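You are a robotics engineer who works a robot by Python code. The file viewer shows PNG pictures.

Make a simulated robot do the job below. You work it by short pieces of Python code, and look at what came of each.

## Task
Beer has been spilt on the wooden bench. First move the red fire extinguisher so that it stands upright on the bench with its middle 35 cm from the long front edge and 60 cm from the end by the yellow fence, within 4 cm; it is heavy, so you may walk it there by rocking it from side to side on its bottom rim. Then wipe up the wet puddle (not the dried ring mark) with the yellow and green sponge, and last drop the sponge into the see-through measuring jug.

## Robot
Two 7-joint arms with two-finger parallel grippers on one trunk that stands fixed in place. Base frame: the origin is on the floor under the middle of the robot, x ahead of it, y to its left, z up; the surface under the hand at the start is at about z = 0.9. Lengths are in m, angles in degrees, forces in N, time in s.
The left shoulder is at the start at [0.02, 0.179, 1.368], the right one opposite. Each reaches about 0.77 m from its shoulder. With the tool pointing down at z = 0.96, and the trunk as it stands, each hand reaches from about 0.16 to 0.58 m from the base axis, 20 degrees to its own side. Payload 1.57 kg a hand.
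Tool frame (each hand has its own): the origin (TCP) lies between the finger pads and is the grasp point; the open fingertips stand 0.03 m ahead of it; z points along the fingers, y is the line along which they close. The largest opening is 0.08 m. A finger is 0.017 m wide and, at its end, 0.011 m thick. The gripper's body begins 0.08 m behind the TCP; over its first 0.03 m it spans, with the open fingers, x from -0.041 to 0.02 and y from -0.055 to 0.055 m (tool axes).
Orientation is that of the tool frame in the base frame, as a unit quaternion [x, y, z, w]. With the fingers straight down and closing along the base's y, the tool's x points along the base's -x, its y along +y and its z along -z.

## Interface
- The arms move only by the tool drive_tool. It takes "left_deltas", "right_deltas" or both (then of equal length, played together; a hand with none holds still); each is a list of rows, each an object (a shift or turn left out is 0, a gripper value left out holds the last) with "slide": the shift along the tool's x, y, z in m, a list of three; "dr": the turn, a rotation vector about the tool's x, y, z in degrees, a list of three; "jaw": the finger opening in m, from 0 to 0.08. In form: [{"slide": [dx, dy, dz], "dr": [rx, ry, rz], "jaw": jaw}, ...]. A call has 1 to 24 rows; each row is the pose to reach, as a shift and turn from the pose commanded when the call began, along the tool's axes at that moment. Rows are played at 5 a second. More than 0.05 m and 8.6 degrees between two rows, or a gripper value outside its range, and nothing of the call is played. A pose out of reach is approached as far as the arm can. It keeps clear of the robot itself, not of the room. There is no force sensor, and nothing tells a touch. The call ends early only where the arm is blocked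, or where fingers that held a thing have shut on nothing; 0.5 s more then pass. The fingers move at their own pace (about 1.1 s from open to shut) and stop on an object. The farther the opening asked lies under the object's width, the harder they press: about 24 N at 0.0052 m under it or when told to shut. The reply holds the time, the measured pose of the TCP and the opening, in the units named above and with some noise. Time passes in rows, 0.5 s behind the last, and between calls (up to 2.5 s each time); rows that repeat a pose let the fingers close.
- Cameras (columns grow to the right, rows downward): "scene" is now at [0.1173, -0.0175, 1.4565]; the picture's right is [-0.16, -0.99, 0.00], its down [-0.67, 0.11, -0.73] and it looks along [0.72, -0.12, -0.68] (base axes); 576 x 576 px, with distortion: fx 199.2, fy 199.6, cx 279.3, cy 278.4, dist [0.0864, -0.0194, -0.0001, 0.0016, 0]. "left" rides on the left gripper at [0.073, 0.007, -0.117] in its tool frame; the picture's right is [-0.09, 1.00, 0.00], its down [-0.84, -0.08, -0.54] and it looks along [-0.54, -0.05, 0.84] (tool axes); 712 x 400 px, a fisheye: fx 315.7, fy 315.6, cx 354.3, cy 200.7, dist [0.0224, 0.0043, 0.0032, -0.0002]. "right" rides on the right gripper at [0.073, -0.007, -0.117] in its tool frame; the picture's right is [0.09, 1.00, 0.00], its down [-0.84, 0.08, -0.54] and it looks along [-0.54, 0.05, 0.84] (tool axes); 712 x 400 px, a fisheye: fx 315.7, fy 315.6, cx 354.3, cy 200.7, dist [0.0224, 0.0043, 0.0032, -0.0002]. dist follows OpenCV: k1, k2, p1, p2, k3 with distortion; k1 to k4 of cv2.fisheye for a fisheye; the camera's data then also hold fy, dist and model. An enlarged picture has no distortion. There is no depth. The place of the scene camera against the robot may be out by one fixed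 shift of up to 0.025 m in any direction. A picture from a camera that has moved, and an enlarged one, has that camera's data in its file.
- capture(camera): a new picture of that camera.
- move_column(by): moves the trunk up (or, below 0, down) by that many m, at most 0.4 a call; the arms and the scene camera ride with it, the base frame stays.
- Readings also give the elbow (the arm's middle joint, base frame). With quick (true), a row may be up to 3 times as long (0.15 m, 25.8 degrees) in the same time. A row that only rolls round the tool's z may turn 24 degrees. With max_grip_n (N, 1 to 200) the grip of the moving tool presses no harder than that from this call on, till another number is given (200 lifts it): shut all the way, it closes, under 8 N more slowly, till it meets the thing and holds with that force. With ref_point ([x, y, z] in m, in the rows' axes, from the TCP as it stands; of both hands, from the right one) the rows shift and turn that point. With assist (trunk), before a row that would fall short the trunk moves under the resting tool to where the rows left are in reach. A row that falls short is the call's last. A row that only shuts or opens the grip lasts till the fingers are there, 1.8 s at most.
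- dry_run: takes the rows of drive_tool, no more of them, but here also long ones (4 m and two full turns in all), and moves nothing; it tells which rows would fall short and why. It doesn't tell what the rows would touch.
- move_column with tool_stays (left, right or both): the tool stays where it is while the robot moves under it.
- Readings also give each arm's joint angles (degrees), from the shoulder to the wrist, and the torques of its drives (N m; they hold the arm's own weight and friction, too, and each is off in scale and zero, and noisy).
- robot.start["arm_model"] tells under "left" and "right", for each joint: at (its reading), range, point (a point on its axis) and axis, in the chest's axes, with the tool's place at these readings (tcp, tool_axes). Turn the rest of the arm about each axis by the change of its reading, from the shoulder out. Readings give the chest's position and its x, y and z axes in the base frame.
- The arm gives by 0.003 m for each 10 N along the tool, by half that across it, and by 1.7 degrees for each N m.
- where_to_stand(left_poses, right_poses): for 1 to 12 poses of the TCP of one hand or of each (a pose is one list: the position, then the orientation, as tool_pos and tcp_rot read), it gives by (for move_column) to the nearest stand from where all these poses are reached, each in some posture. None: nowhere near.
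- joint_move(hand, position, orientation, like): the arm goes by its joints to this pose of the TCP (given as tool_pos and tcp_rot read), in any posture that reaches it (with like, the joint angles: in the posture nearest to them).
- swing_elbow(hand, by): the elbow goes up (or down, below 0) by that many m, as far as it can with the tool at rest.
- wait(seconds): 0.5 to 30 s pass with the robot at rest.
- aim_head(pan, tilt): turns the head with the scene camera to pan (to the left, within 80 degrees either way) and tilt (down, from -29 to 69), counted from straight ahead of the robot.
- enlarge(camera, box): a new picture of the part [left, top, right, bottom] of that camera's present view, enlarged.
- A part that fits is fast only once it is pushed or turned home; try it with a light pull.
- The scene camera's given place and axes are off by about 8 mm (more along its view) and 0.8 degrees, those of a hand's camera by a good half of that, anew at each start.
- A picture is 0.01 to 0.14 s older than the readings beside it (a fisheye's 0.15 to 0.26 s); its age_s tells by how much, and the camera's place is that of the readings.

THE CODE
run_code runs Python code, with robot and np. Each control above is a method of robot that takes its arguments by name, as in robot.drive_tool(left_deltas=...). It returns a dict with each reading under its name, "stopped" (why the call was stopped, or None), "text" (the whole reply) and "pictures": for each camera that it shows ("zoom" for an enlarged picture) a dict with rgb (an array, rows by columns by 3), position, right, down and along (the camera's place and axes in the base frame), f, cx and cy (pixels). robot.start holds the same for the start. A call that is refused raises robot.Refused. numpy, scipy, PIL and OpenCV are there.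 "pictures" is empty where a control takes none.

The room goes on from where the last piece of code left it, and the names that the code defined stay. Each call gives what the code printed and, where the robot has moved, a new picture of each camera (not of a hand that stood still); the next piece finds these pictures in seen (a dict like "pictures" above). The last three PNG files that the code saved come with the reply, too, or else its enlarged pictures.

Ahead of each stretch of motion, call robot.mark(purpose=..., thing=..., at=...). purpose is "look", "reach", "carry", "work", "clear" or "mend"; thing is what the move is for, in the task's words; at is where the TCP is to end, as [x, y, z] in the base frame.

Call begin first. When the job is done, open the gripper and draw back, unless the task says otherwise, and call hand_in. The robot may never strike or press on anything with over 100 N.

Request:
begin()

```text
The code runs in /workdir/runs/start0.
t: 0.0
left_tool_pos: [0.401, -0.0174, 1.3819]
left_tcp_rot: [0.0, 1.0, 0.0, 0.0]
left_gripper_width: 0.0801
left_joint angles: [113.7, 10.3, -79.1, 73.0, -70.8, 110.4, -111.4]
left_joint torques: [13.74, 1.33, 5.61, -1.64, 0.17, -0.08, -0.07]
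left_elbow: [0.2878, 0.2046, 1.4909]
right_tool_pos: [0.2272, -0.3309, 1.3491]
right_tcp_rot: [0.001, 1.0, 0.0, 0.001]
right_gripper_width: 0.0802
right_joint angles: [23.0, 104.9, 11.5, 122.3, -57.8, 110.3, -143.3]
right_joint torques: [3.67, 8.63, 4.39, -2.52, 0.06, 0.0, 0.1]
right_elbow: [0.0158, -0.4598, 1.4515]
trunk travel left (down, up): [-0.421, 0.149]
chest position: [-0.0001, -0.0002, 1.3665]
chest axes: [[1.0, -0.0004, 0.0], [0.0004, 1.0, 0.0], [0.0, 0.0, 1.0]]
head pan, tilt: [-9.2, 43.1]
at 0 s; pictures: scene, right, left
```

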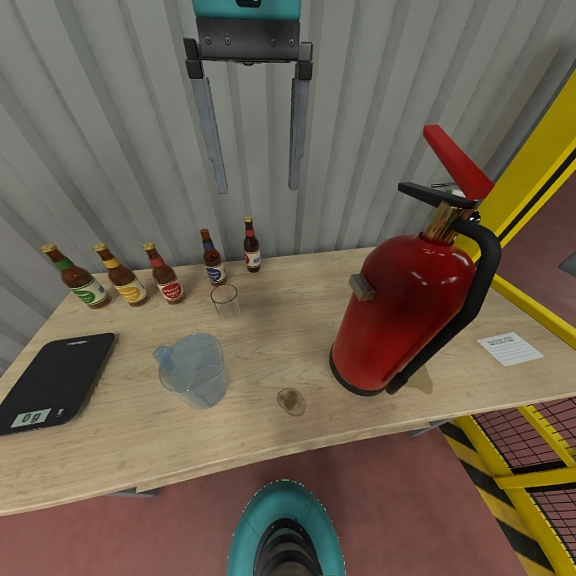

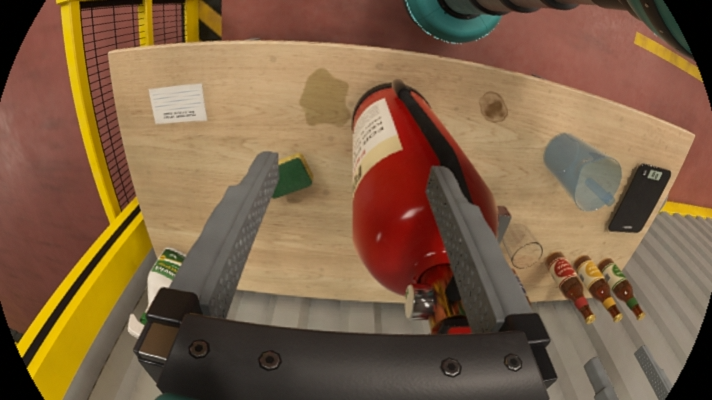

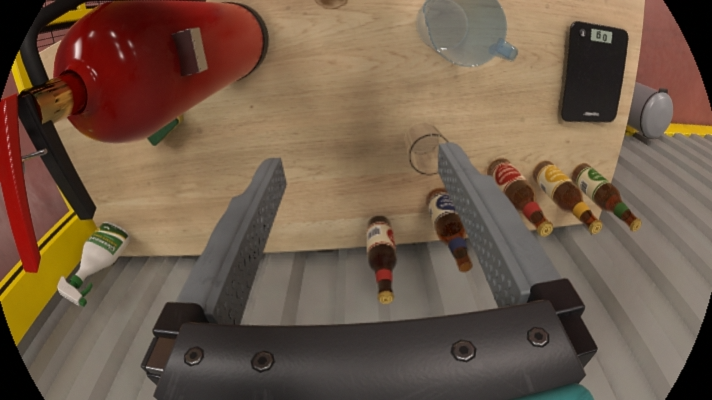

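```python
import numpy as np, cv2, json
from PIL import Image
s=robot.start
print(s.keys())
for k,v in s['pictures'].items():
    print(k,{a:(b if a!='rgb' else b.shape) for a,b in v.items()})
print(s['arm_model'])
print(s['text'])
for k,v in s['pictures'].items():
    Image.fromarray(v['rgb']).resize((v['rgb'].shape[1]*2,v['rgb'].shape[0]*2),Image.LANCZOS).save(f'start_{k}.png')
```

```text
dict_keys(['stopped', 'text', 't', 'left_tool_pos', 'left_tcp_rot', 'left_gripper_width', 'left_joint angles', 'left_joint torques', 'left_elbow', 'right_tool_pos', 'right_tcp_rot', 'right_gripper_width', 'right_joint angles', 'right_joint torques', 'right_elbow', 'trunk travel left (down, up)', 'chest position', 'chest axes', 'head pan, tilt', 'pictures', 'arm_model'])
scene {'position': array([ 0.1173, -0.0175,  1.4565]), 'right': array([-0.1605, -0.987 ,  0.    ]), 'down': array([-0.6743,  0.1096, -0.7302]), 'along': array([ 0.7208, -0.1172, -0.6832]), 'f': 199.2, 'cx': 279.3, 'cy': 278.4, 'fy': 199.6, 'dist': array([ 0.0864, -0.0194, -0.0001,  0.0016,  0.    ]), 'model': 'radial', 'age_s': 0.023, 'rgb': (576, 576, 3)}
right {'position': array([ 0.153 , -0.3369,  1.4681]), 'right': array([-9.050e-02,  9.958e-01, -3.000e-04]), 'down': array([0.8367, 0.0762, 0.5423]), 'along': array([ 0.5401,  0.0489, -0.8401]), 'f': 315.7, 'cx': 354.3, 'cy': 200.7, 'fy': 315.6, 'dist': array([ 0.0224,  0.0043,  0.0032, -0.0002]), 'model': 'fisheye', 'age_s': 0.244, 'rgb': (400, 712, 3)}
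left {'position': array([ 0.3269, -0.0122,  1.5003]), 'right': array([ 0.091 ,  0.9959, -0.0014]), 'down': array([ 0.8377, -0.0758,  0.5409]), 'along': array([ 0.5386, -0.0504, -0.8411]), 'f': 315.7, 'cx': 354.3, 'cy': 200.7, 'fy': 315.6, 'dist': array([ 0.0224,  0.0043,  0.0032, -0.0002]), 'model': 'fisheye', 'age_s': 0.161, 'rgb': (400, 712, 3)}
{'left': {'at': [113.74, 10.26, -79.12, 73.04, -70.81, 110.36, -111.43], 'range': [[-66.0, 170.0], [-23.0, 147.0], [-147.0, 147.0], [2.0, 144.0], [-164.0, 164.0], [-115.0, 115.0], [-172.0, 172.0]], 'point': [[0.02, 0.1132, 0.0], [0.02, 0.1792, 0.0], [0.0987, 0.1948, 0.0346], [0.2847, 0.2037, 0.1223], [0.3379, 0.1415, 0.1609], [0.4006, -0.0179, 0.2246], [0.4006, -0.018, 0.1696]], 'axis': [[0.0, -1.0, 0.0], [-0.4026, 0.0, 0.9154], [-0.9007, -0.1781, -0.3962], [0.4262, -0.1858, -0.8854], [-0.3433, 0.8723, -0.3483], [0.9306, 0.3661, -0.0002], [0.0, 0.0005, 1.0]], 'slides': [False, False, False, False, False, False, False], 'tcp': [0.4006, -0.018, 0.0146], 'tool_axes': [[-1.0, -0.0009, 0.0], [-0.0009, 1.0, -0.0005], [0.0, -0.0005, -1.0]]}, 'right': {'at': [23.0, 104.93, 11.54, 122.32, -57.76, 110.31, -143.29], 'range': [[-66.0, 170.0], [-23.0, 147.0], [-147.0, 147.0], [2.0, 144.0], [-164.0, 164.0], [-115.0, 115.0], [-172.0, 172.0]], 'point': [[0.02, -0.1132, 0.0], [0.02, -0.1792, 0.0], [0.0112, -0.2636, 0.0207], [0.0141, -0.4591, 0.085], [0.0889, -0.4333, 0.129], [0.2264, -0.3309, 0.1924], [0.2264, -0.3309, 0.1374]], 'axis': [[0.0, -1.0, 0.0], [-0.9205, 0.0, -0.3908], [-0.1007, -0.9662, 0.2372], [-0.554, 0.2525, 0.7933], [0.7522, 0.5601, 0.3471], [-0.5972, 0.8021, 0.0001], [-0.0001, 0.0, -1.0]], 'slides': [False, False, False, False, False, False, False], 'tcp': [0.2264, -0.3309, -0.0176], 'tool_axes': [[-1.0, 0.0006, 0.0001], [0.0006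, 1.0, 0.0], [-0.0001, 0.0, -1.0]]}}
t: 0.0
left_tool_pos: [0.401, -0.0174, 1.3819]
left_tcp_rot: [0.0, 1.0, 0.0, 0.0]
left_gripper_width: 0.0801
left_joint angles: [113.7, 10.3, -79.1, 73.0, -70.8, 110.4, -111.4]
left_joint torques: [13.74, 1.33, 5.61, -1.64, 0.17, -0.08, -0.07]
left_elbow: [0.2878, 0.2046, 1.4909]
right_tool_pos: [0.2272, -0.3309, 1.3491]
right_tcp_rot: [0.001, 1.0, 0.0, 0.001]
right_gripper_width: 0.0802
right_joint angles: [23.0, 104.9, 11.5, 122.3, -57.8, 110.3, -143.3]
right_joint torques: [3.67, 8.63, 4.39, -2.52, 0.06, 0.0, 0.1]
right_elbow: [0.0158, -0.4598, 1.4515]
trunk travel left (down, up): [-0.421, 0.149]
chest position: [-0.0001, -0.0002, 1.3665]
chest axes: [[1.0, -0.0004, 0.0], [0.0004, 1.0, 0.0], [0.0, 0.0, 1.0]]
head pan, tilt: [-9.2, 43.1]
at 0 s; pictures: start_scene.png, start_right.png, start_left.png
```

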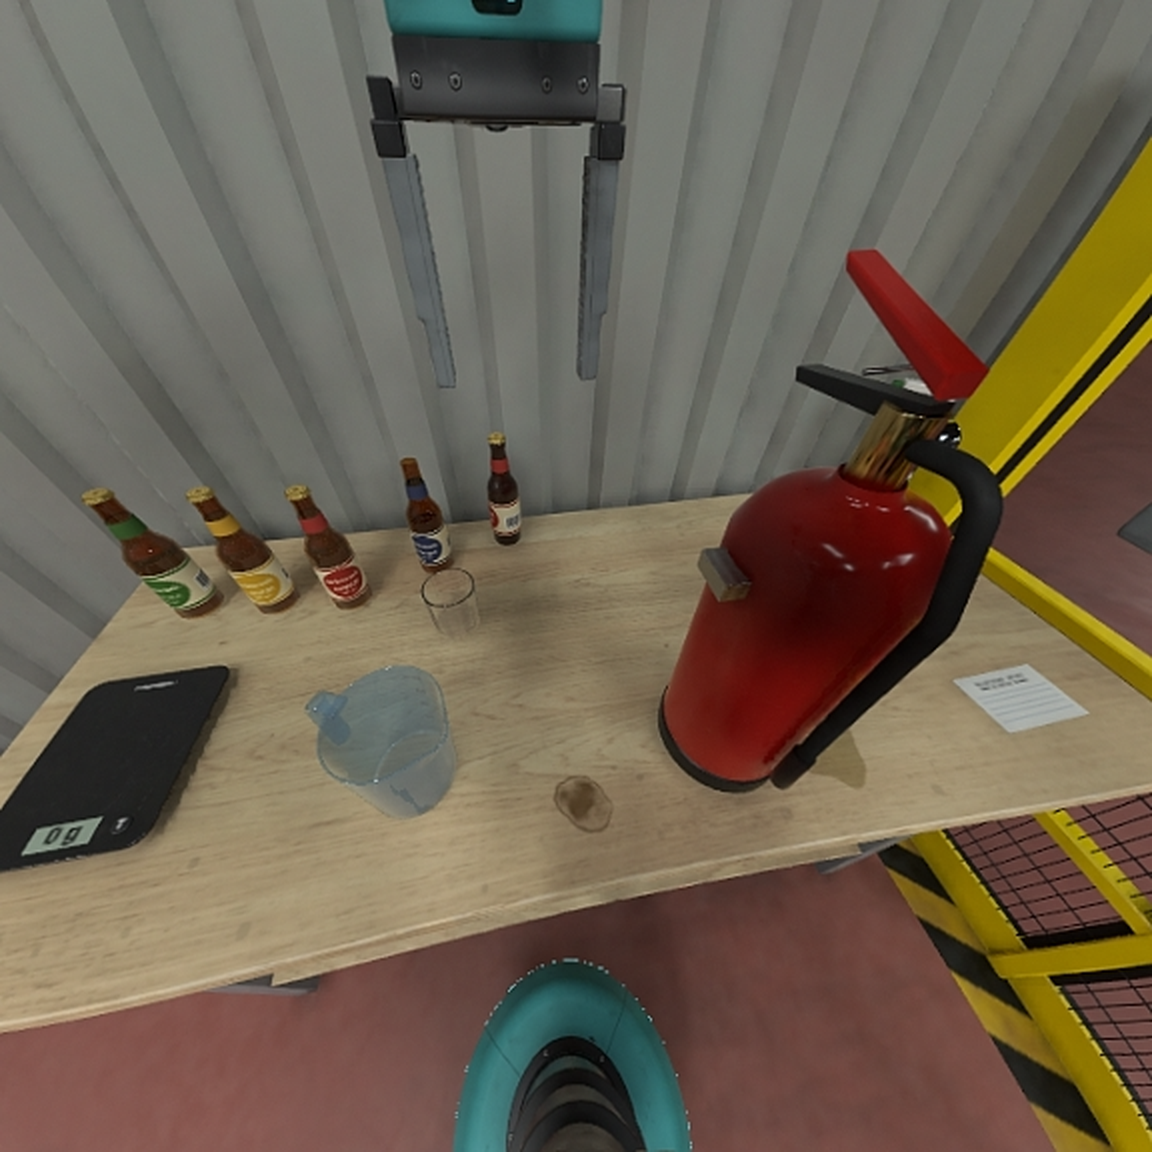

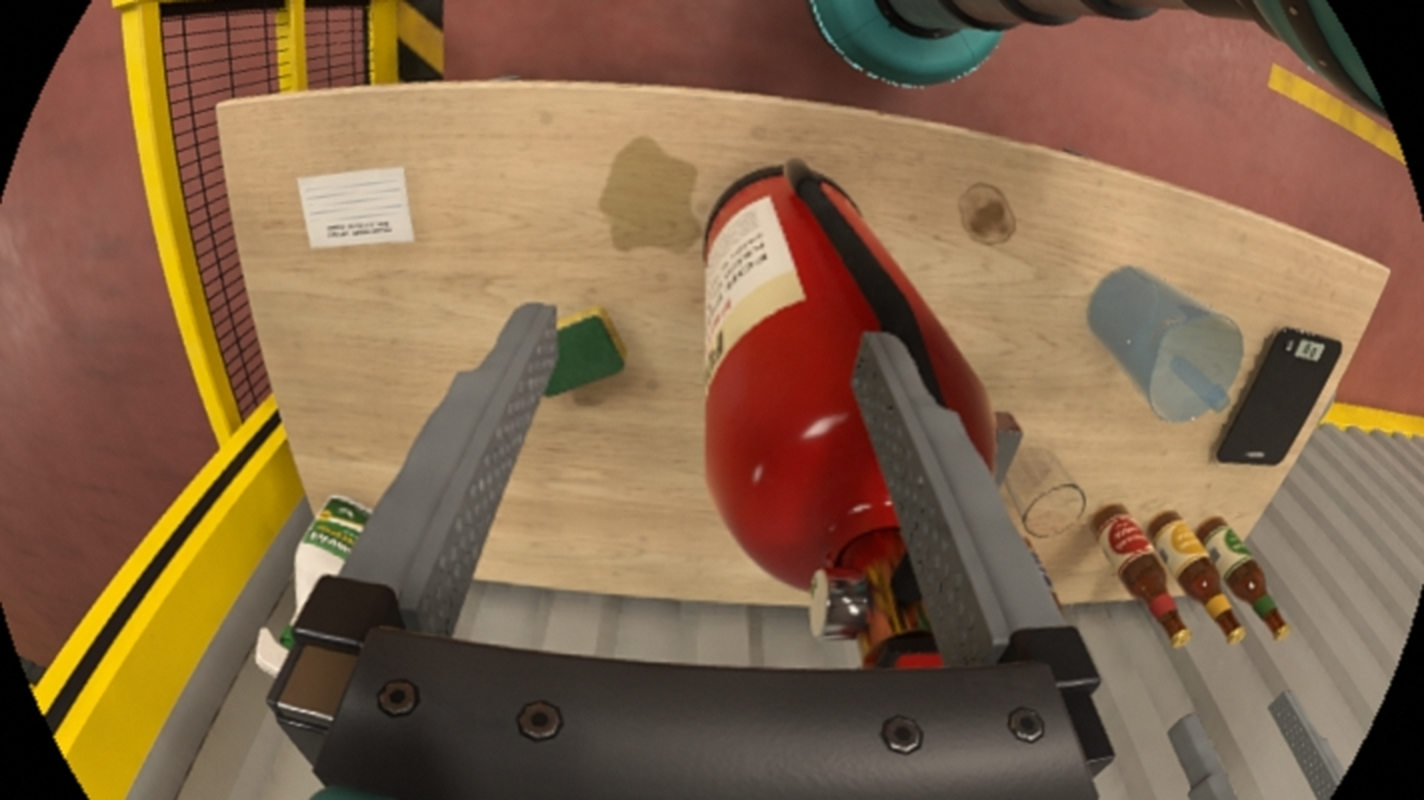

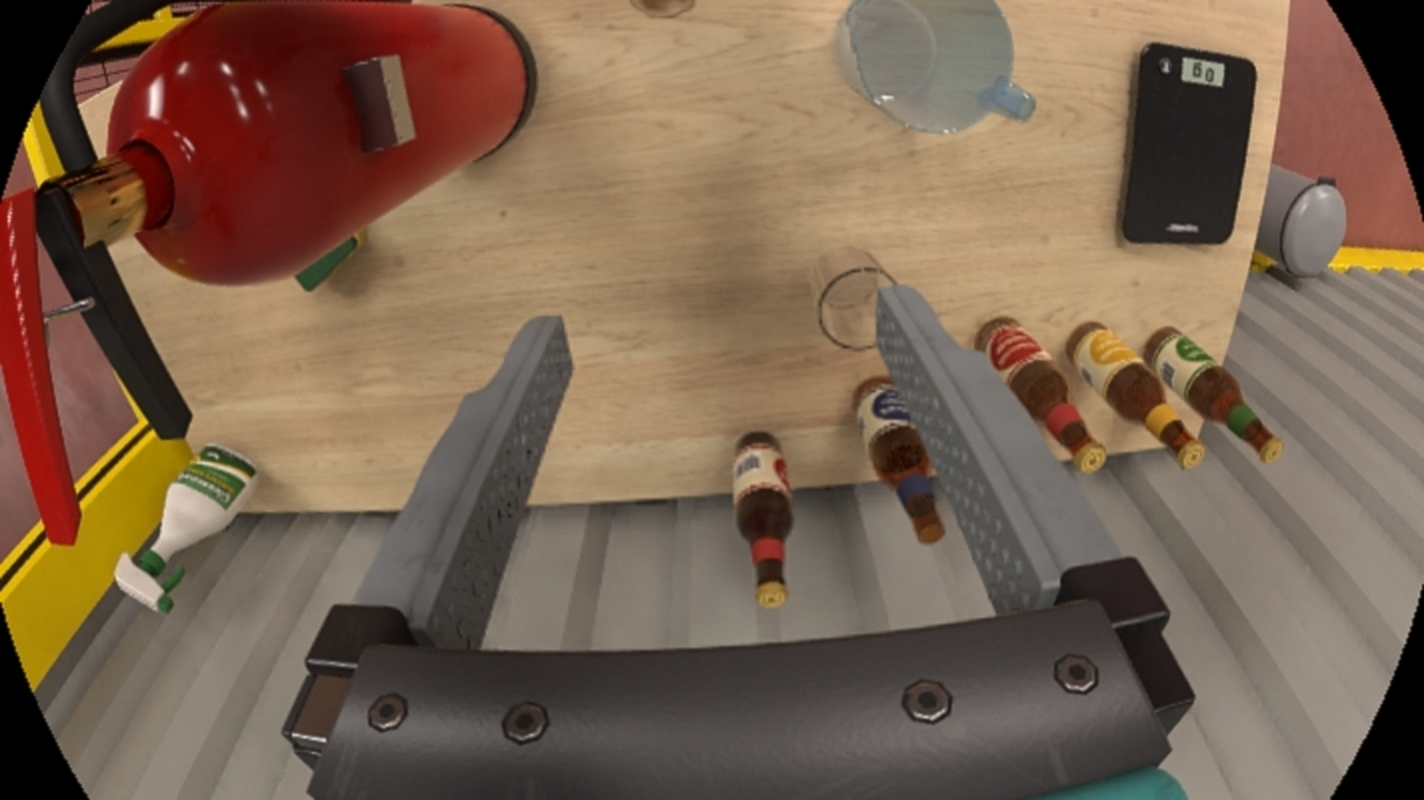

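```python
from scipy.spatial.transform import Rotation as Rot
from scipy.optimize import least_squares
def camR(c): return np.array([c['right'],c['down'],c['along']])
def proj(c,P):
    P=np.asarray(P,float); sh=P.shape[:-1]; P=P.reshape(-1,3)
    q=(P-c['position'])@camR(c).T
    f=c['f']; fy=c.get('fy',f); m=c.get('model',None); d=c.get('dist',None)
    if m=='fisheye':
        r=np.hypot(q[:,0],q[:,1]); th=np.arctan2(r,q[:,2])
        td=th*(1+d[0]*th**2+d[1]*th**4+d[2]*th**6+d[3]*th**8)
        x=td*q[:,0]/np.maximum(r,1e-9); y=td*q[:,1]/np.maximum(r,1e-9)
    else:
        z=np.maximum(q[:,2],1e-6); x=q[:,0]/z; y=q[:,1]/z
        if d is not None and m=='radial':
            r2=x*x+y*y; bad=r2>4.5; k=1+d[0]*r2+d[1]*r2**2+d[4]*r2**3
            x,y=x*k+2*d[2]*x*y+d[3]*(r2+2*x*x), y*k+d[2]*(r2+2*y*y)+2*d[3]*x*y
            x[bad]=1e3
    return np.stack([f*x+c['cx'],fy*y+c['cy']],-1).reshape(*sh,2)
def ray(c,uv):
    f=c['f']; fy=c.get('fy',f); m=c.get('model',None); d=c.get('dist',None)
    x=(uv[0]-c['cx'])/f; y=(uv[1]-c['cy'])/fy
    if m=='fisheye':
        td=np.hypot(x,y); th=td
        for i in range(30): th=td/(1+d[0]*th**2+d[1]*th**4+d[2]*th**6+d[3]*th**8)
        v=np.array([np.sin(th)*x/max(td,1e-9),np.sin(th)*y/max(td,1e-9),np.cos(th)])
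    else:
        if d is not None and m=='radial':
            x0,y0=x,y
            for i in range(50):
                r2=x*x+y*y; k=1+d[0]*r2+d[1]*r2**2+d[4]*r2**3
                x,y=(x0-(2*d[2]*x*y+d[3]*(r2+2*x*x)))/k,(y0-(d[2]*(r2+2*y*y)+2*d[3]*x*y))/k
        v=np.array([x,y,1.]); v/=np.linalg.norm(v)
    w=camR(c).T@v
    return w/np.linalg.norm(w)
def onz(c,uv,z):
    r=ray(c,uv); t=(z-c['position'][2])/r[2]; return c['position']+t*r
def tri(obs):
    A=np.zeros((3,3)); b=np.zeros(3)
    for c,uv in obs:
        r=ray(c,uv); M=np.eye(3)-np.outer(r,r); A+=M; b+=M@c['position']
    p=np.linalg.solve(A,b)
    return p,[round(float(np.linalg.norm(np.cross(p-c['position'],ray(c,uv)))),4) for c,uv in obs]
def ortho(c,z,xr=(0.1,0.95),yr=(-0.9,0.7),res=0.00125,grid=True):
    xs=np.arange(xr[1],xr[0],-res); ys=np.arange(yr[1],yr[0],-res)
    X,Y=np.meshgrid(xs,ys,indexing='ij')
    uv=proj(c,np.stack([X,Y,np.full_like(X,z)],-1)).astype(np.float32)
    im=cv2.remap(np.ascontiguousarray(c['rgb']),uv[...,0],uv[...,1],cv2.INTER_CUBIC)
    if grid:
        g=0.1 if res>0.0006 else 0.05
        ov=im.copy()
        for x in np.arange(np.ceil(xr[0]/g)*g,xr[1],g):
            r=int(round((xr[1]-x)/res)); cv2.line(ov,(0,r),(im.shape[1],r),(0,0,255),1); cv2.putText(ov,f'{x:.2f}',(2,r-2),0,0.4,(0,0,255))
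        for y in np.arange(np.ceil(yr[0]/g)*g,yr[1],g):
            r=int(round((yr[1]-y)/res)); cv2.line(ov,(r,0),(r,im.shape[0]),(0,0,255),1); cv2.putText(ov,f'{y:.2f}',(r+2,12),0,0.4,(0,0,255))
        im=cv2.addWeighted(im,0.5,ov,0.5,0)
    return im
def save(im,n,k=1):
    I=Image.fromarray(im)
    if k!=1: I=I.resize((int(I.width*k),int(I.height*k)),Image.LANCZOS)
    I.save(n)
np.set_printoptions(precision=4,suppress=True,linewidth=160)
S0,R0,L0=[s['pictures'][k] for k in ('scene','right','left')]
print('ring',tri([(S0,(291.5,401.5)),(R0,(493.5,106.5))]))
print('card',tri([(S0,(543.5,356)),(R0,(149.5,89))]),tri([(S0,(505,366)),(R0,(202,83.5))]),tri([(S0,(477,340)),(R0,(207,120))]),tri([(S0,(513.5,332)),(R0,(155,124))]))
print('scale btn',tri([(S0,(60,412.5)),(L0,(583,32.5)),(R0,(645,172))]))
for k,c in zip('SRL',(S0,R0,L0)): save(ortho(c,0.9),f'o_{k}.png')
```

```text
ring (array([ 0.2667, -0.069 ,  0.9272]), [0.0043, 0.0043])
card (array([ 0.275 , -0.7114,  0.9431]), [0.0019, 0.0019]) (array([ 0.2664, -0.5953,  0.9446]), [0.0031, 0.0031]) (array([ 0.3356, -0.5912,  0.9449]), [0.0026, 0.0026]) (array([ 0.3466, -0.7129,  0.9394]), [0.0026, 0.0026])
scale btn (array([0.34  , 0.4381, 0.9249]), [0.0067, 0.0046, 0.0046])
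at 0 s; pictures: o_S.png, o_R.png, o_L.png
```

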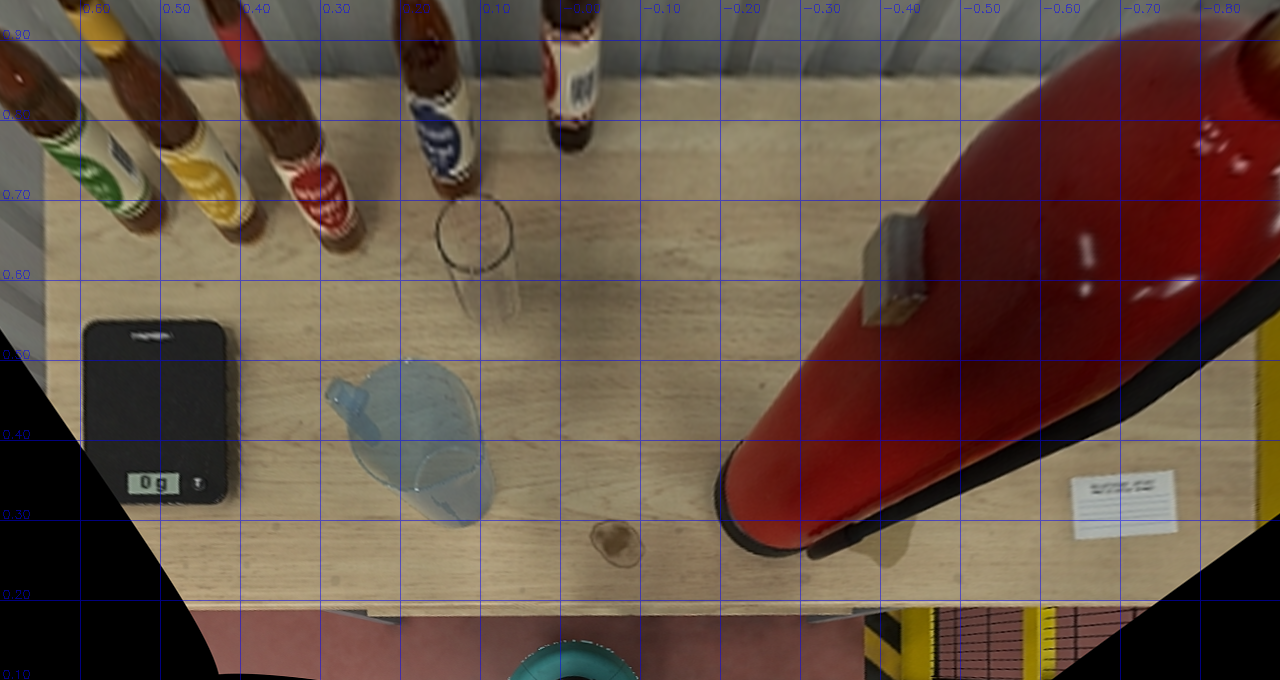

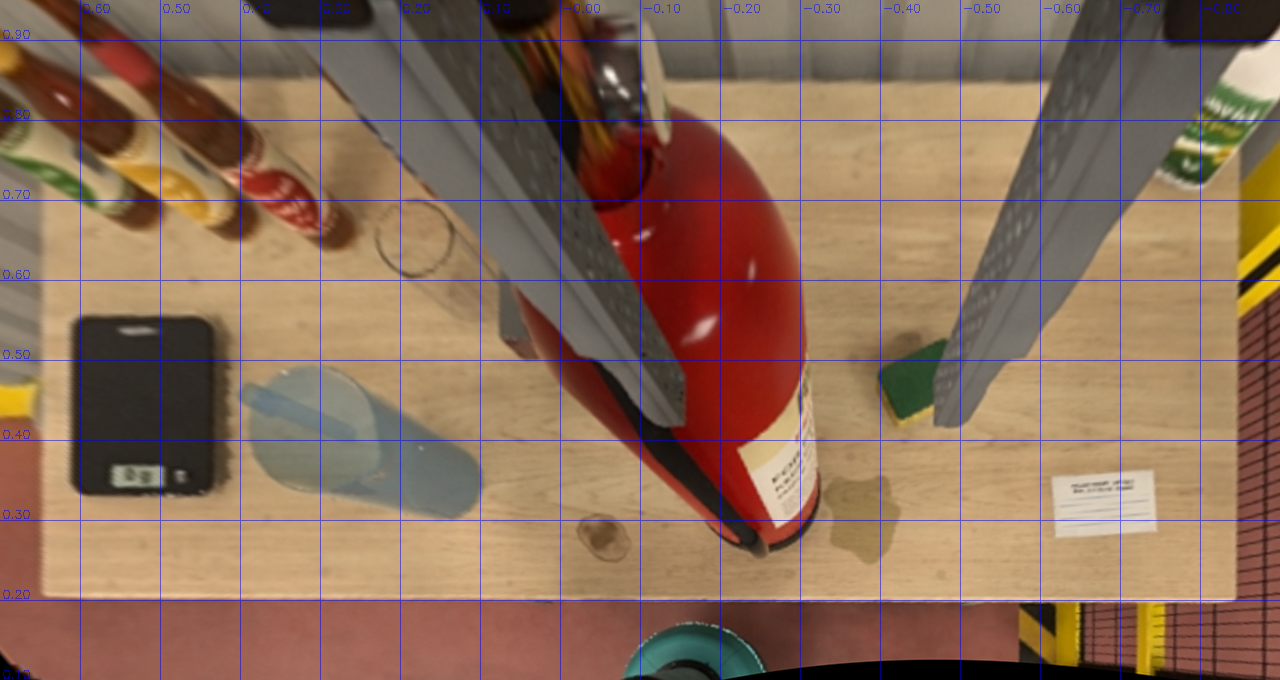

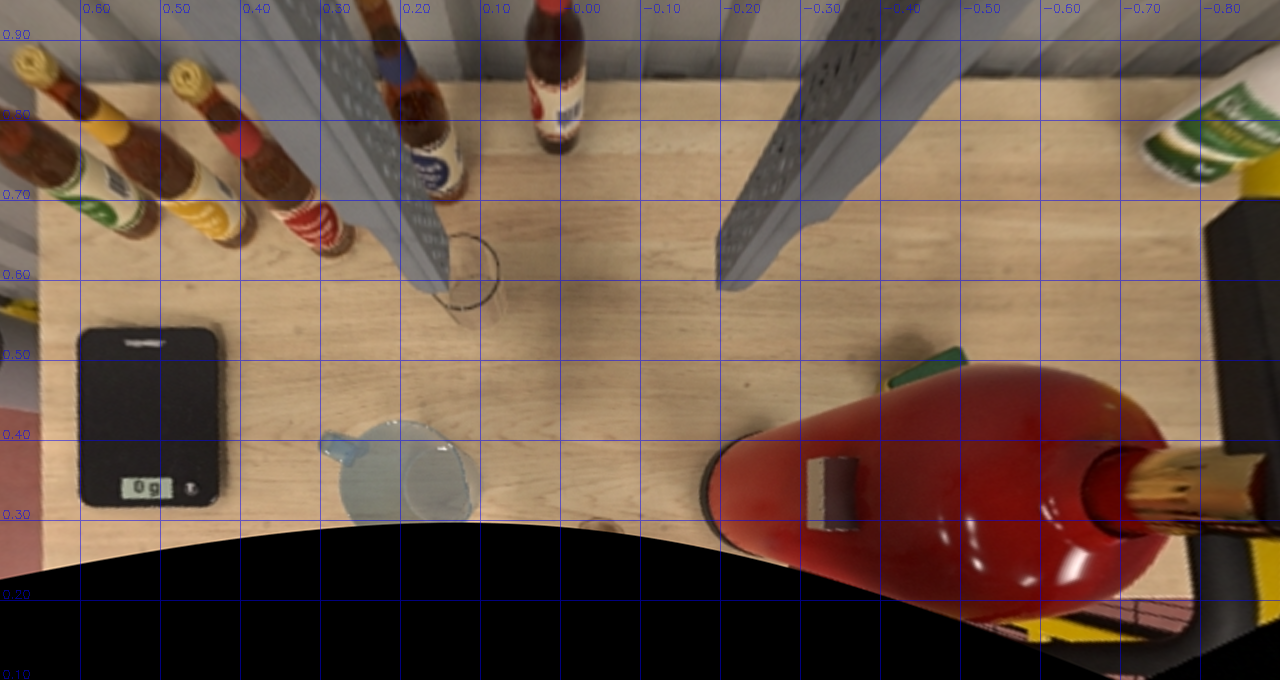

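```python
Z={}
def zoom(cam,box,name=None):
    r=robot.enlarge(camera=cam,box=box); c=r['pictures']['zoom']
    if name: Z[name]=c; save(c['rgb'],name+'.png')
    return c
c=zoom('scene',[380,110,530,260],'zS_head'); print({a:(b if a!='rgb' else b.shape) for a,b in c.items()})
c=zoom('left',[0,0,220,290],'zL_head'); print({a:(b if a!='rgb' else b.shape) for a,b in c.items()})
c=zoom('right',[135,65,220,140]); save(np.ascontiguousarray(c['rgb'][::-1,::-1]),'card.png')
```

```text
{'position': array([ 0.1173, -0.0175,  1.4565]), 'right': array([-0.1605, -0.987 ,  0.    ]), 'down': array([-0.6743,  0.1096, -0.7302]), 'along': array([ 0.7208, -0.1172, -0.6832]), 'f': 811.3, 'cx': -374.5, 'cy': 644.9, 'age_s': 0.023, 'rgb': (576, 576, 3)}
{'position': array([ 0.3269, -0.0122,  1.5003]), 'right': array([ 0.091 ,  0.9959, -0.0014]), 'down': array([ 0.8377, -0.0758,  0.5409]), 'along': array([ 0.5386, -0.0504, -0.8411]), 'f': 269.7, 'cx': 578.1, 'cy': 578.1, 'age_s': 0.161, 'rgb': (712, 712, 3)}
at 0 s; pictures: zS_head.png, zL_head.png, card.png
```

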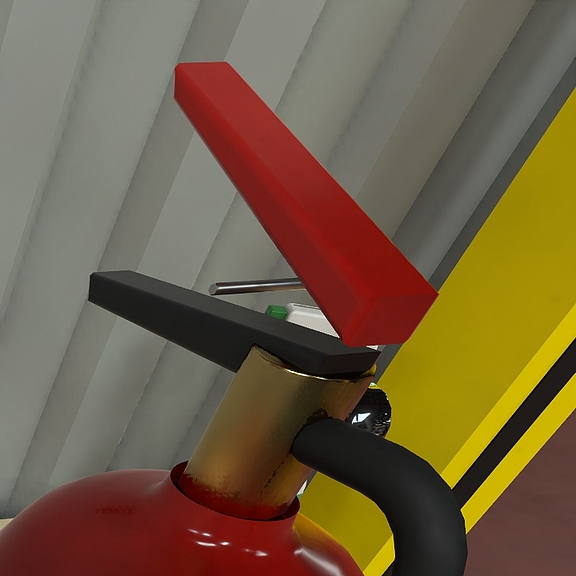

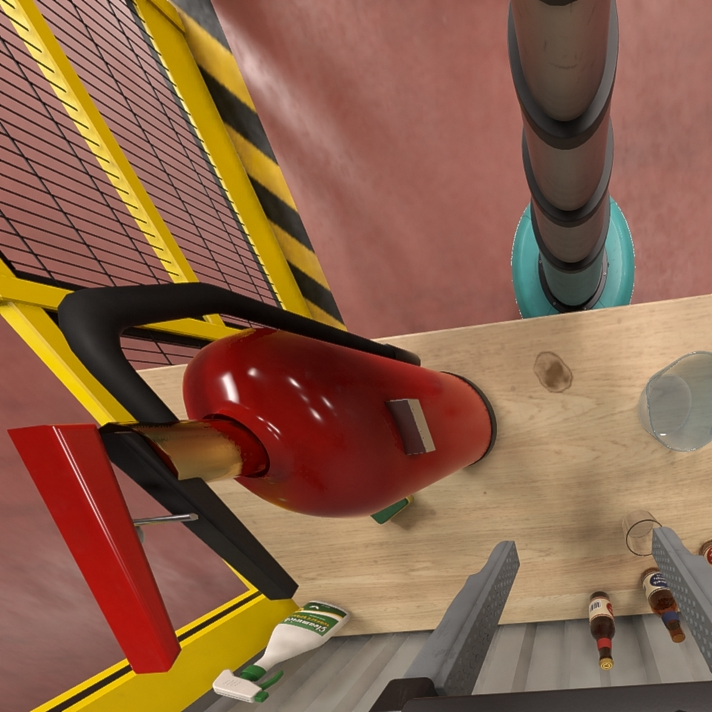

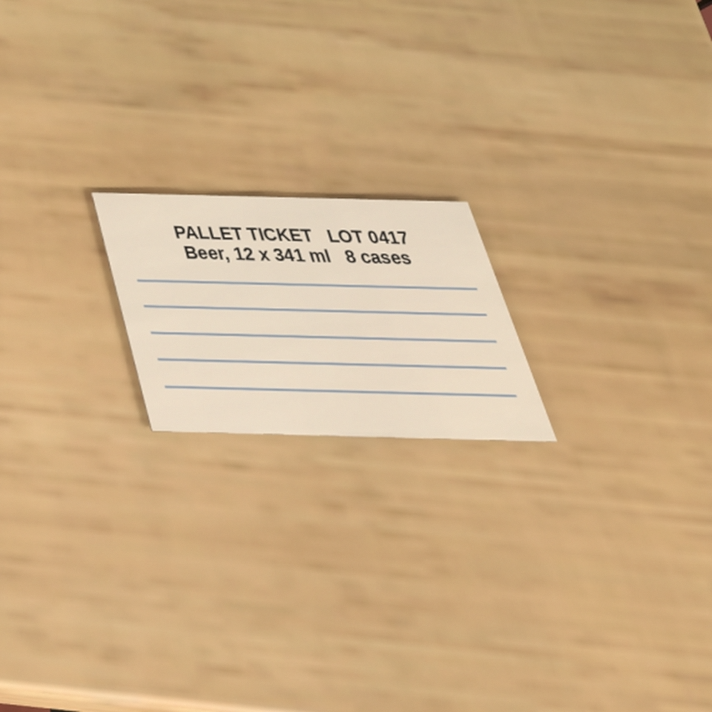

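```python
c=zoom('scene',[180,20,330,200],'zS_grip')
c=zoom('right',[340,75,440,200],'zR_label'); save(np.ascontiguousarray(c['rgb'][::-1,::-1]),'zR_label.png')
c=zoom('right',[380,240,500,350],'zR_neck')
```

```text
at 0 s; pictures: zS_grip.png, zR_label.png, zR_neck.png
```

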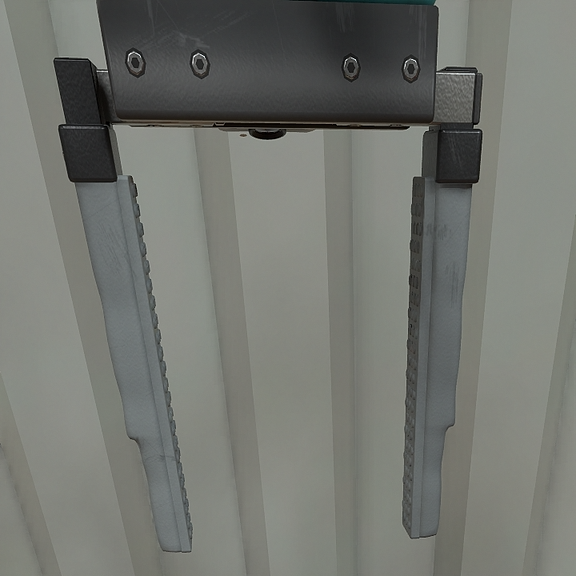

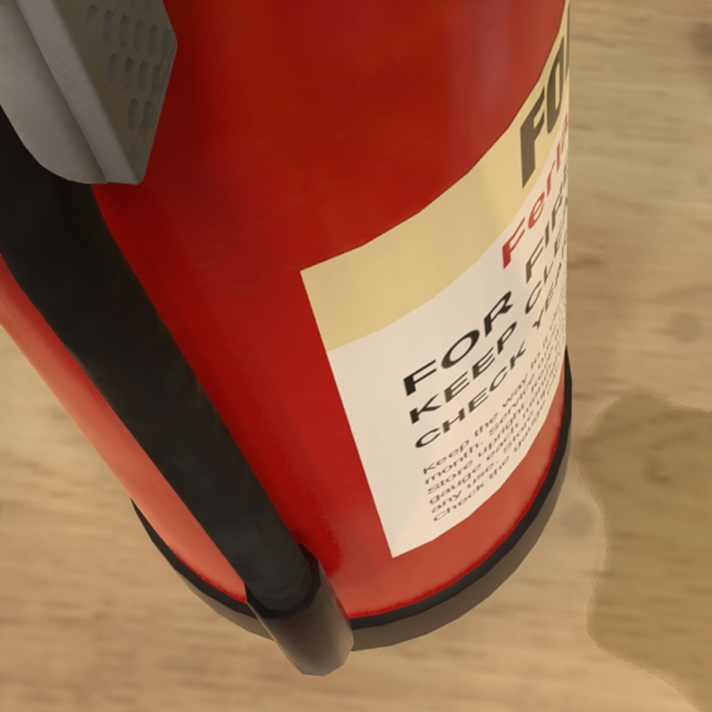

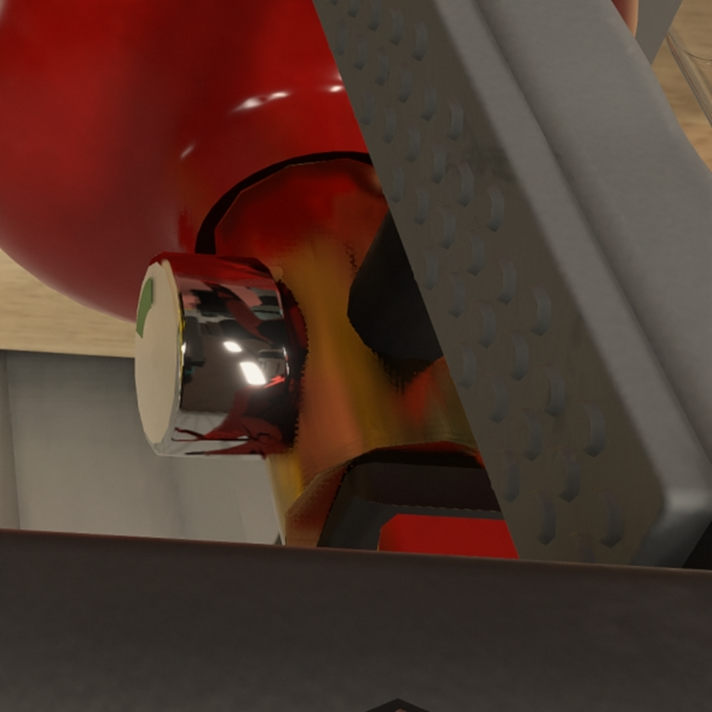

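```python
def zoom_at(cam,cfull,P,half):
    uv=proj(cfull,np.array(P)); H,W=cfull['rgb'].shape[:2]
    b=[int(max(0,uv[0]-half)),int(max(0,uv[1]-half)),int(min(W,uv[0]+half)),int(min(H,uv[1]+half))]
    return robot.enlarge(camera=cam,box=b)['pictures']['zoom']
def hp(im):
    g=cv2.cvtColor(im,cv2.COLOR_RGB2GRAY).astype(np.float32)
    return cv2.GaussianBlur(g,(0,0),1.5)-cv2.GaussianBlur(g,(0,0),10)
full={'scene':S0,'right':R0,'left':L0}
pts=[((0.28,-0.055),('scene','right','left')),((0.32,-0.68),('scene','right')),((0.47,-0.2),('scene','left')),((0.6,-0.08),('scene','left')),((0.75,-0.12),('scene','left')),((0.6,0.42),('scene','left','right')),((0.57,0.27),('scene','left','right')),((0.26,0.33),('scene','right')),((0.25,-0.53),('scene','right')),((0.68,-0.5),('left','right')),((0.4,0.03),('scene','left','right')),((0.62,-0.72),('left','right')),((0.25,0.05),('scene','right')),((0.77,-0.52),('left','right'))]
M=[]; tiles=[]
res=0.0005
for (x,y),cams in pts:
    ims={}
    for cn in cams:
        try:
            c=zoom_at(cn,full[cn],[x,y,0.9],50)
        except Exception as e:
            print(cn,e); continue
        ims[cn]=ortho(c,0.9,(x-0.07,x+0.07),(y-0.07,y+0.07),res,False)[:280,:280]
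    ref=[k for k in ims if k!='scene'][0]
    T=hp(ims[ref])[70:210,70:210]
    o={ref:proj(full[ref],np.array([x,y,0.9]))}
    for cn in ims:
        if cn==ref: continue
        r=cv2.matchTemplate(hp(ims[cn]),T,cv2.TM_CCOEFF_NORMED); _,mx,_,loc=cv2.minMaxLoc(r)
        dx=-(loc[1]-70)*res; dy=-(loc[0]-70)*res
        print((x,y),ref,cn,round(mx,2),round(dx,4),round(dy,4))
        if mx>0.55: o[cn]=proj(full[cn],np.array([x+dx,y+dy,0.9]))
    if len(o)>1: M.append(((x,y),o))
    tiles.append(np.vstack([ims.get(k,np.zeros((280,280,3),np.uint8)) for k in ('scene','right','left')]))
save(np.hstack(tiles[:7]),'t1.png');save(np.hstack(tiles[7:]),'t2.png')
```

```text
(0.28, -0.055) right scene 0.98 -0.009 -0.019
(0.28, -0.055) right left 0.49 -0.004 0.0
(0.32, -0.68) right scene 0.97 -0.0035 -0.0255
(0.47, -0.2) left scene 0.96 -0.0035 -0.02
(0.6, -0.08) left scene 0.95 -0.0025 -0.0195
(0.75, -0.12) left scene 0.97 -0.0015 -0.019
(0.6, 0.42) left scene 0.96 -0.001 -0.0145
(0.6, 0.42) left right 0.96 0.008 -0.0035
(0.57, 0.27) left scene 0.98 -0.0015 -0.016
(0.57, 0.27) left right 0.97 0.0065 -0.003
(0.26, 0.33) right scene 0.96 -0.0125 -0.015
(0.25, -0.53) right scene 0.96 -0.006 -0.0235
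(0.68, -0.5) left right 0.74 -0.002 0.002
(0.4, 0.03) left scene 0.99 -0.0035 -0.018
(0.4, 0.03) left right 0.98 0.0045 -0.001
(0.62, -0.72) left right 0.97 -0.004 0.001
(0.25, 0.05) right scene 0.97 -0.0105 -0.0175
(0.77, -0.52) left right 0.98 -0.003 -0.0005
at 0 s; pictures: t1.png, t2.png
```

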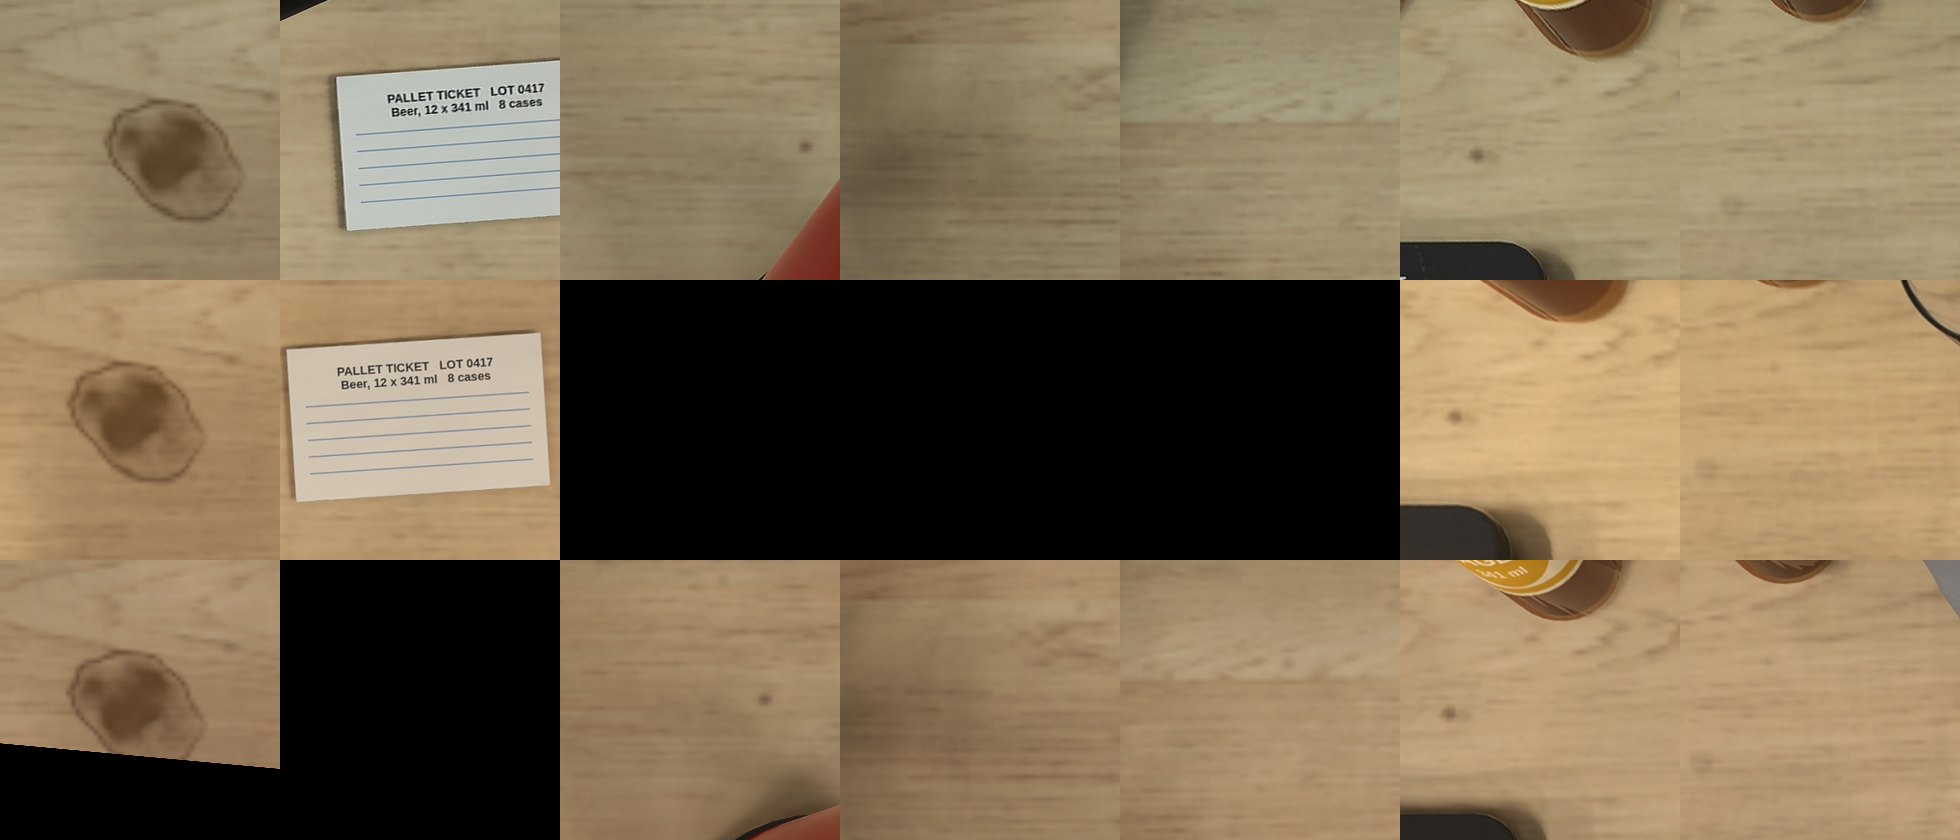

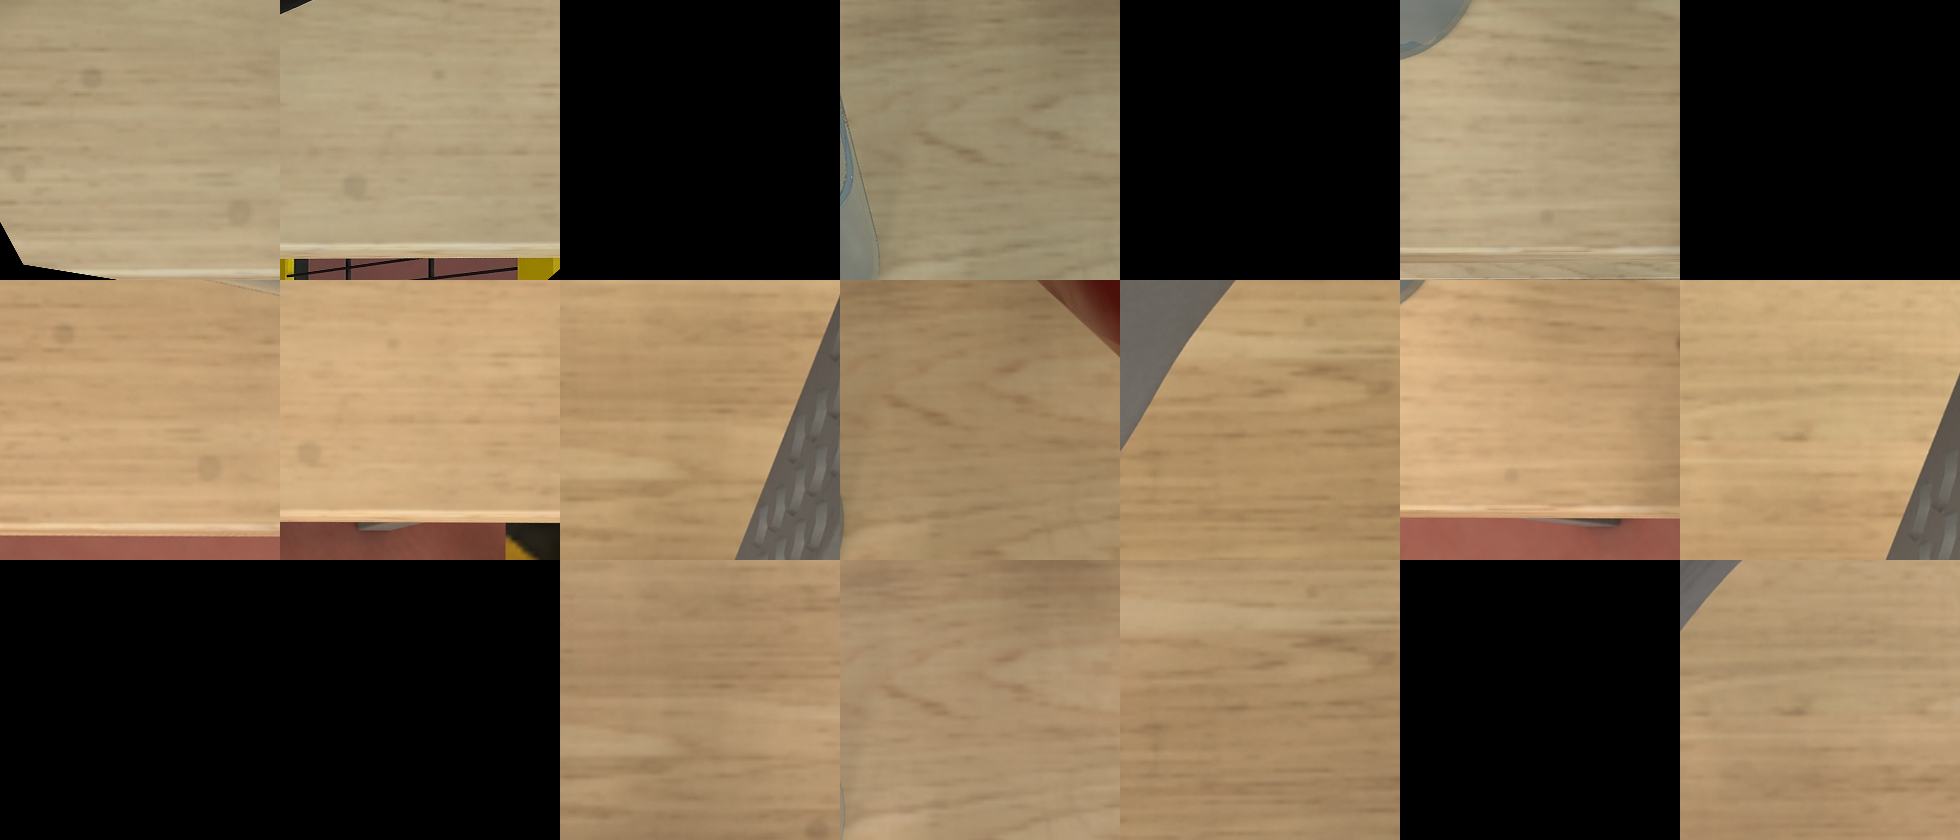

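```python
def corr(c,p):
    # p: shift (cam axes) 3, rotvec (cam axes) 3
    R=camR(c); U,_,Vt=np.linalg.svd(R); R=U@Vt
    d=dict(c); d['position']=c['position']+R.T@p[:3]
    R2=(R.T@Rot.from_rotvec(p[3:]).as_matrix()).T
    d['right'],d['down'],d['along']=R2
    return d
names=['scene','right','left']
tipobs=[(np.array([0.401-0.0075,-0.0174+0.04,1.3519]),(191,551)),(np.array([0.401-0.0075,-0.0174-0.04,1.3519]),(410,538))]
def resid(v):
    C={n:corr(full[n],v[6*i:6*i+6]) for i,n in enumerate(names)}
    z=v[18]; r=[]
    for j,(p,o) in enumerate(M):
        P=np.array([v[19+2*j],v[20+2*j],z])
        for n,uv in o.items(): r+=list((proj(C[n],P)-uv)/0.2)
    cz=corr(Z['zS_grip'],v[:6])
    for P,uv in tipobs: r+=list((proj(cz,P)-uv)/4)
    r+=list(v[:3]/0.015)+list(v[3:6]/0.008)
    for i in (1,2): r+=list(v[6*i:6*i+3]/0.003)+list(v[6*i+3:6*i+6]/0.005)
    r.append((z-0.9)/0.01)
    return np.array(r)
v0=np.r_[np.zeros(18),0.9,np.array([p for p,o in M]).ravel()]
sol=least_squares(resid,v0); v=sol.x
print(v[:18].reshape(3,6),v[18],sol.cost); cov=np.linalg.inv(sol.jac.T@sol.jac); print(np.sqrt(np.diag(cov))[:19]); print(sol.fun[-23:])
CP={n:v[6*i:6*i+6].copy() for i,n in enumerate(names)}
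cS,cR,cL=[corr(full[n],CP[n]) for n in names]
print(cS['position']-S0['position'])
zs=corr(Z['zS_head'],CP['scene']); zl=corr(Z['zL_head'],CP['left']); zr=corr(Z['zR_neck'],CP['right'])
print('pin end',tri([(zs,(212,290)),(zl,(195,517))]))
print('black tip bottom-left',tri([(zs,(89,300)),(zl,(298,587))]))
print('black tip top-left',tri([(zs,(90,274)),(zl,(292,598))]))
print('black tip top-right',tri([(zs,(133,270)),(zl,(270,600))]))
print('red tip bottom-left',tri([(zs,(174,97)),(zl,(180,650))]))
print('red tip top-left',tri([(zs,(177,64)),(zl,(170,670))]))
print('red tip top-right',tri([(zs,(226,61)),(zl,(135,673))]))
print('red near top-right',tri([(zs,(438,293)),(zl,(8,430))]))
print('red near top-left',tri([(zs,(373,296)),(zl,(52,426))]))
print('red near bottom-left',tri([(zs,(345,346)),(zl,(97,424))]))
```

```text
[[-0.0196  0.001   0.0077 -0.0027  0.0028  0.0001]
 [ 0.0002 -0.0012 -0.0014  0.0023  0.0026 -0.0054]
 [-0.001  -0.0004  0.0031  0.0039 -0.0011  0.0029]] 0.9015291788632371 8.468779910230706
[0.0014 0.0017 0.0022 0.0031 0.0029 0.0024 0.0026 0.002  0.0021 0.0023 0.0026 0.0027 0.0014 0.0023 0.0018 0.0035 0.0025 0.003  0.0045]
[ 0.4177  0.13   -0.3754  0.1829 -1.3092  0.0689  0.5135 -0.3409  0.3459  0.0094  0.0797 -0.4114 -0.4527  0.4667  0.5146 -1.0706 -0.3395 -0.129   1.0395
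  0.7818 -0.2289  0.5726  0.1529]
[ 0.008   0.0186 -0.006 ]
pin end (array([ 0.3594, -0.2285,  1.3548]), [0.0005, 0.0005])
black tip bottom-left (array([ 0.4239, -0.2374,  1.3279]), [0.0002, 0.0002])
black tip top-left (array([ 0.4278, -0.2366,  1.3367]), [0.0002, 0.0002])
black tip top-right (array([ 0.4281, -0.255 ,  1.3368]), [0.0007, 0.0007])
red tip bottom-left (array([ 0.4169, -0.2344,  1.3977]), [0.0003, 0.0003])
red tip top-left (array([ 0.4231, -0.2355,  1.4057]), [0.0006, 0.0006])
red tip top-right (array([ 0.4227, -0.2534,  1.4065]), [0.0003, 0.0003])
red near top-right (array([ 0.3138, -0.2548,  1.3684]), [0.0008, 0.0008])
red near top-left (array([ 0.3142, -0.2346,  1.3685]), [0.0009, 0.0009])
red near bottom-left (array([ 0.314 , -0.2356,  1.3549]), [0.0006, 0.0006])
at 0 s; pictures: none, as the robot has not moved
```

```python
def zc(cam,box,name=None):
    c=corr(robot.enlarge(camera=cam,box=[int(b) for b in box])['pictures']['zoom'],CP[cam])
    if name: Z[name]=c; save(c['rgb'],name+'.png')
    return c
ZB=0.901
a=zc('scene',[315,310,445,420]); b=zc('right',[290,55,440,175]); c=zc('left',[170,0,290,110])
ims=[ortho(k,ZB,(0.22,0.44),(-0.44,-0.14),0.0005) for k in (a,b,c)]
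save(np.hstack(ims),'base.png')
zc('scene',[320,115,520,400],'zS_all');
```

```text
at 0 s; pictures: base.png, zS_all.png
```

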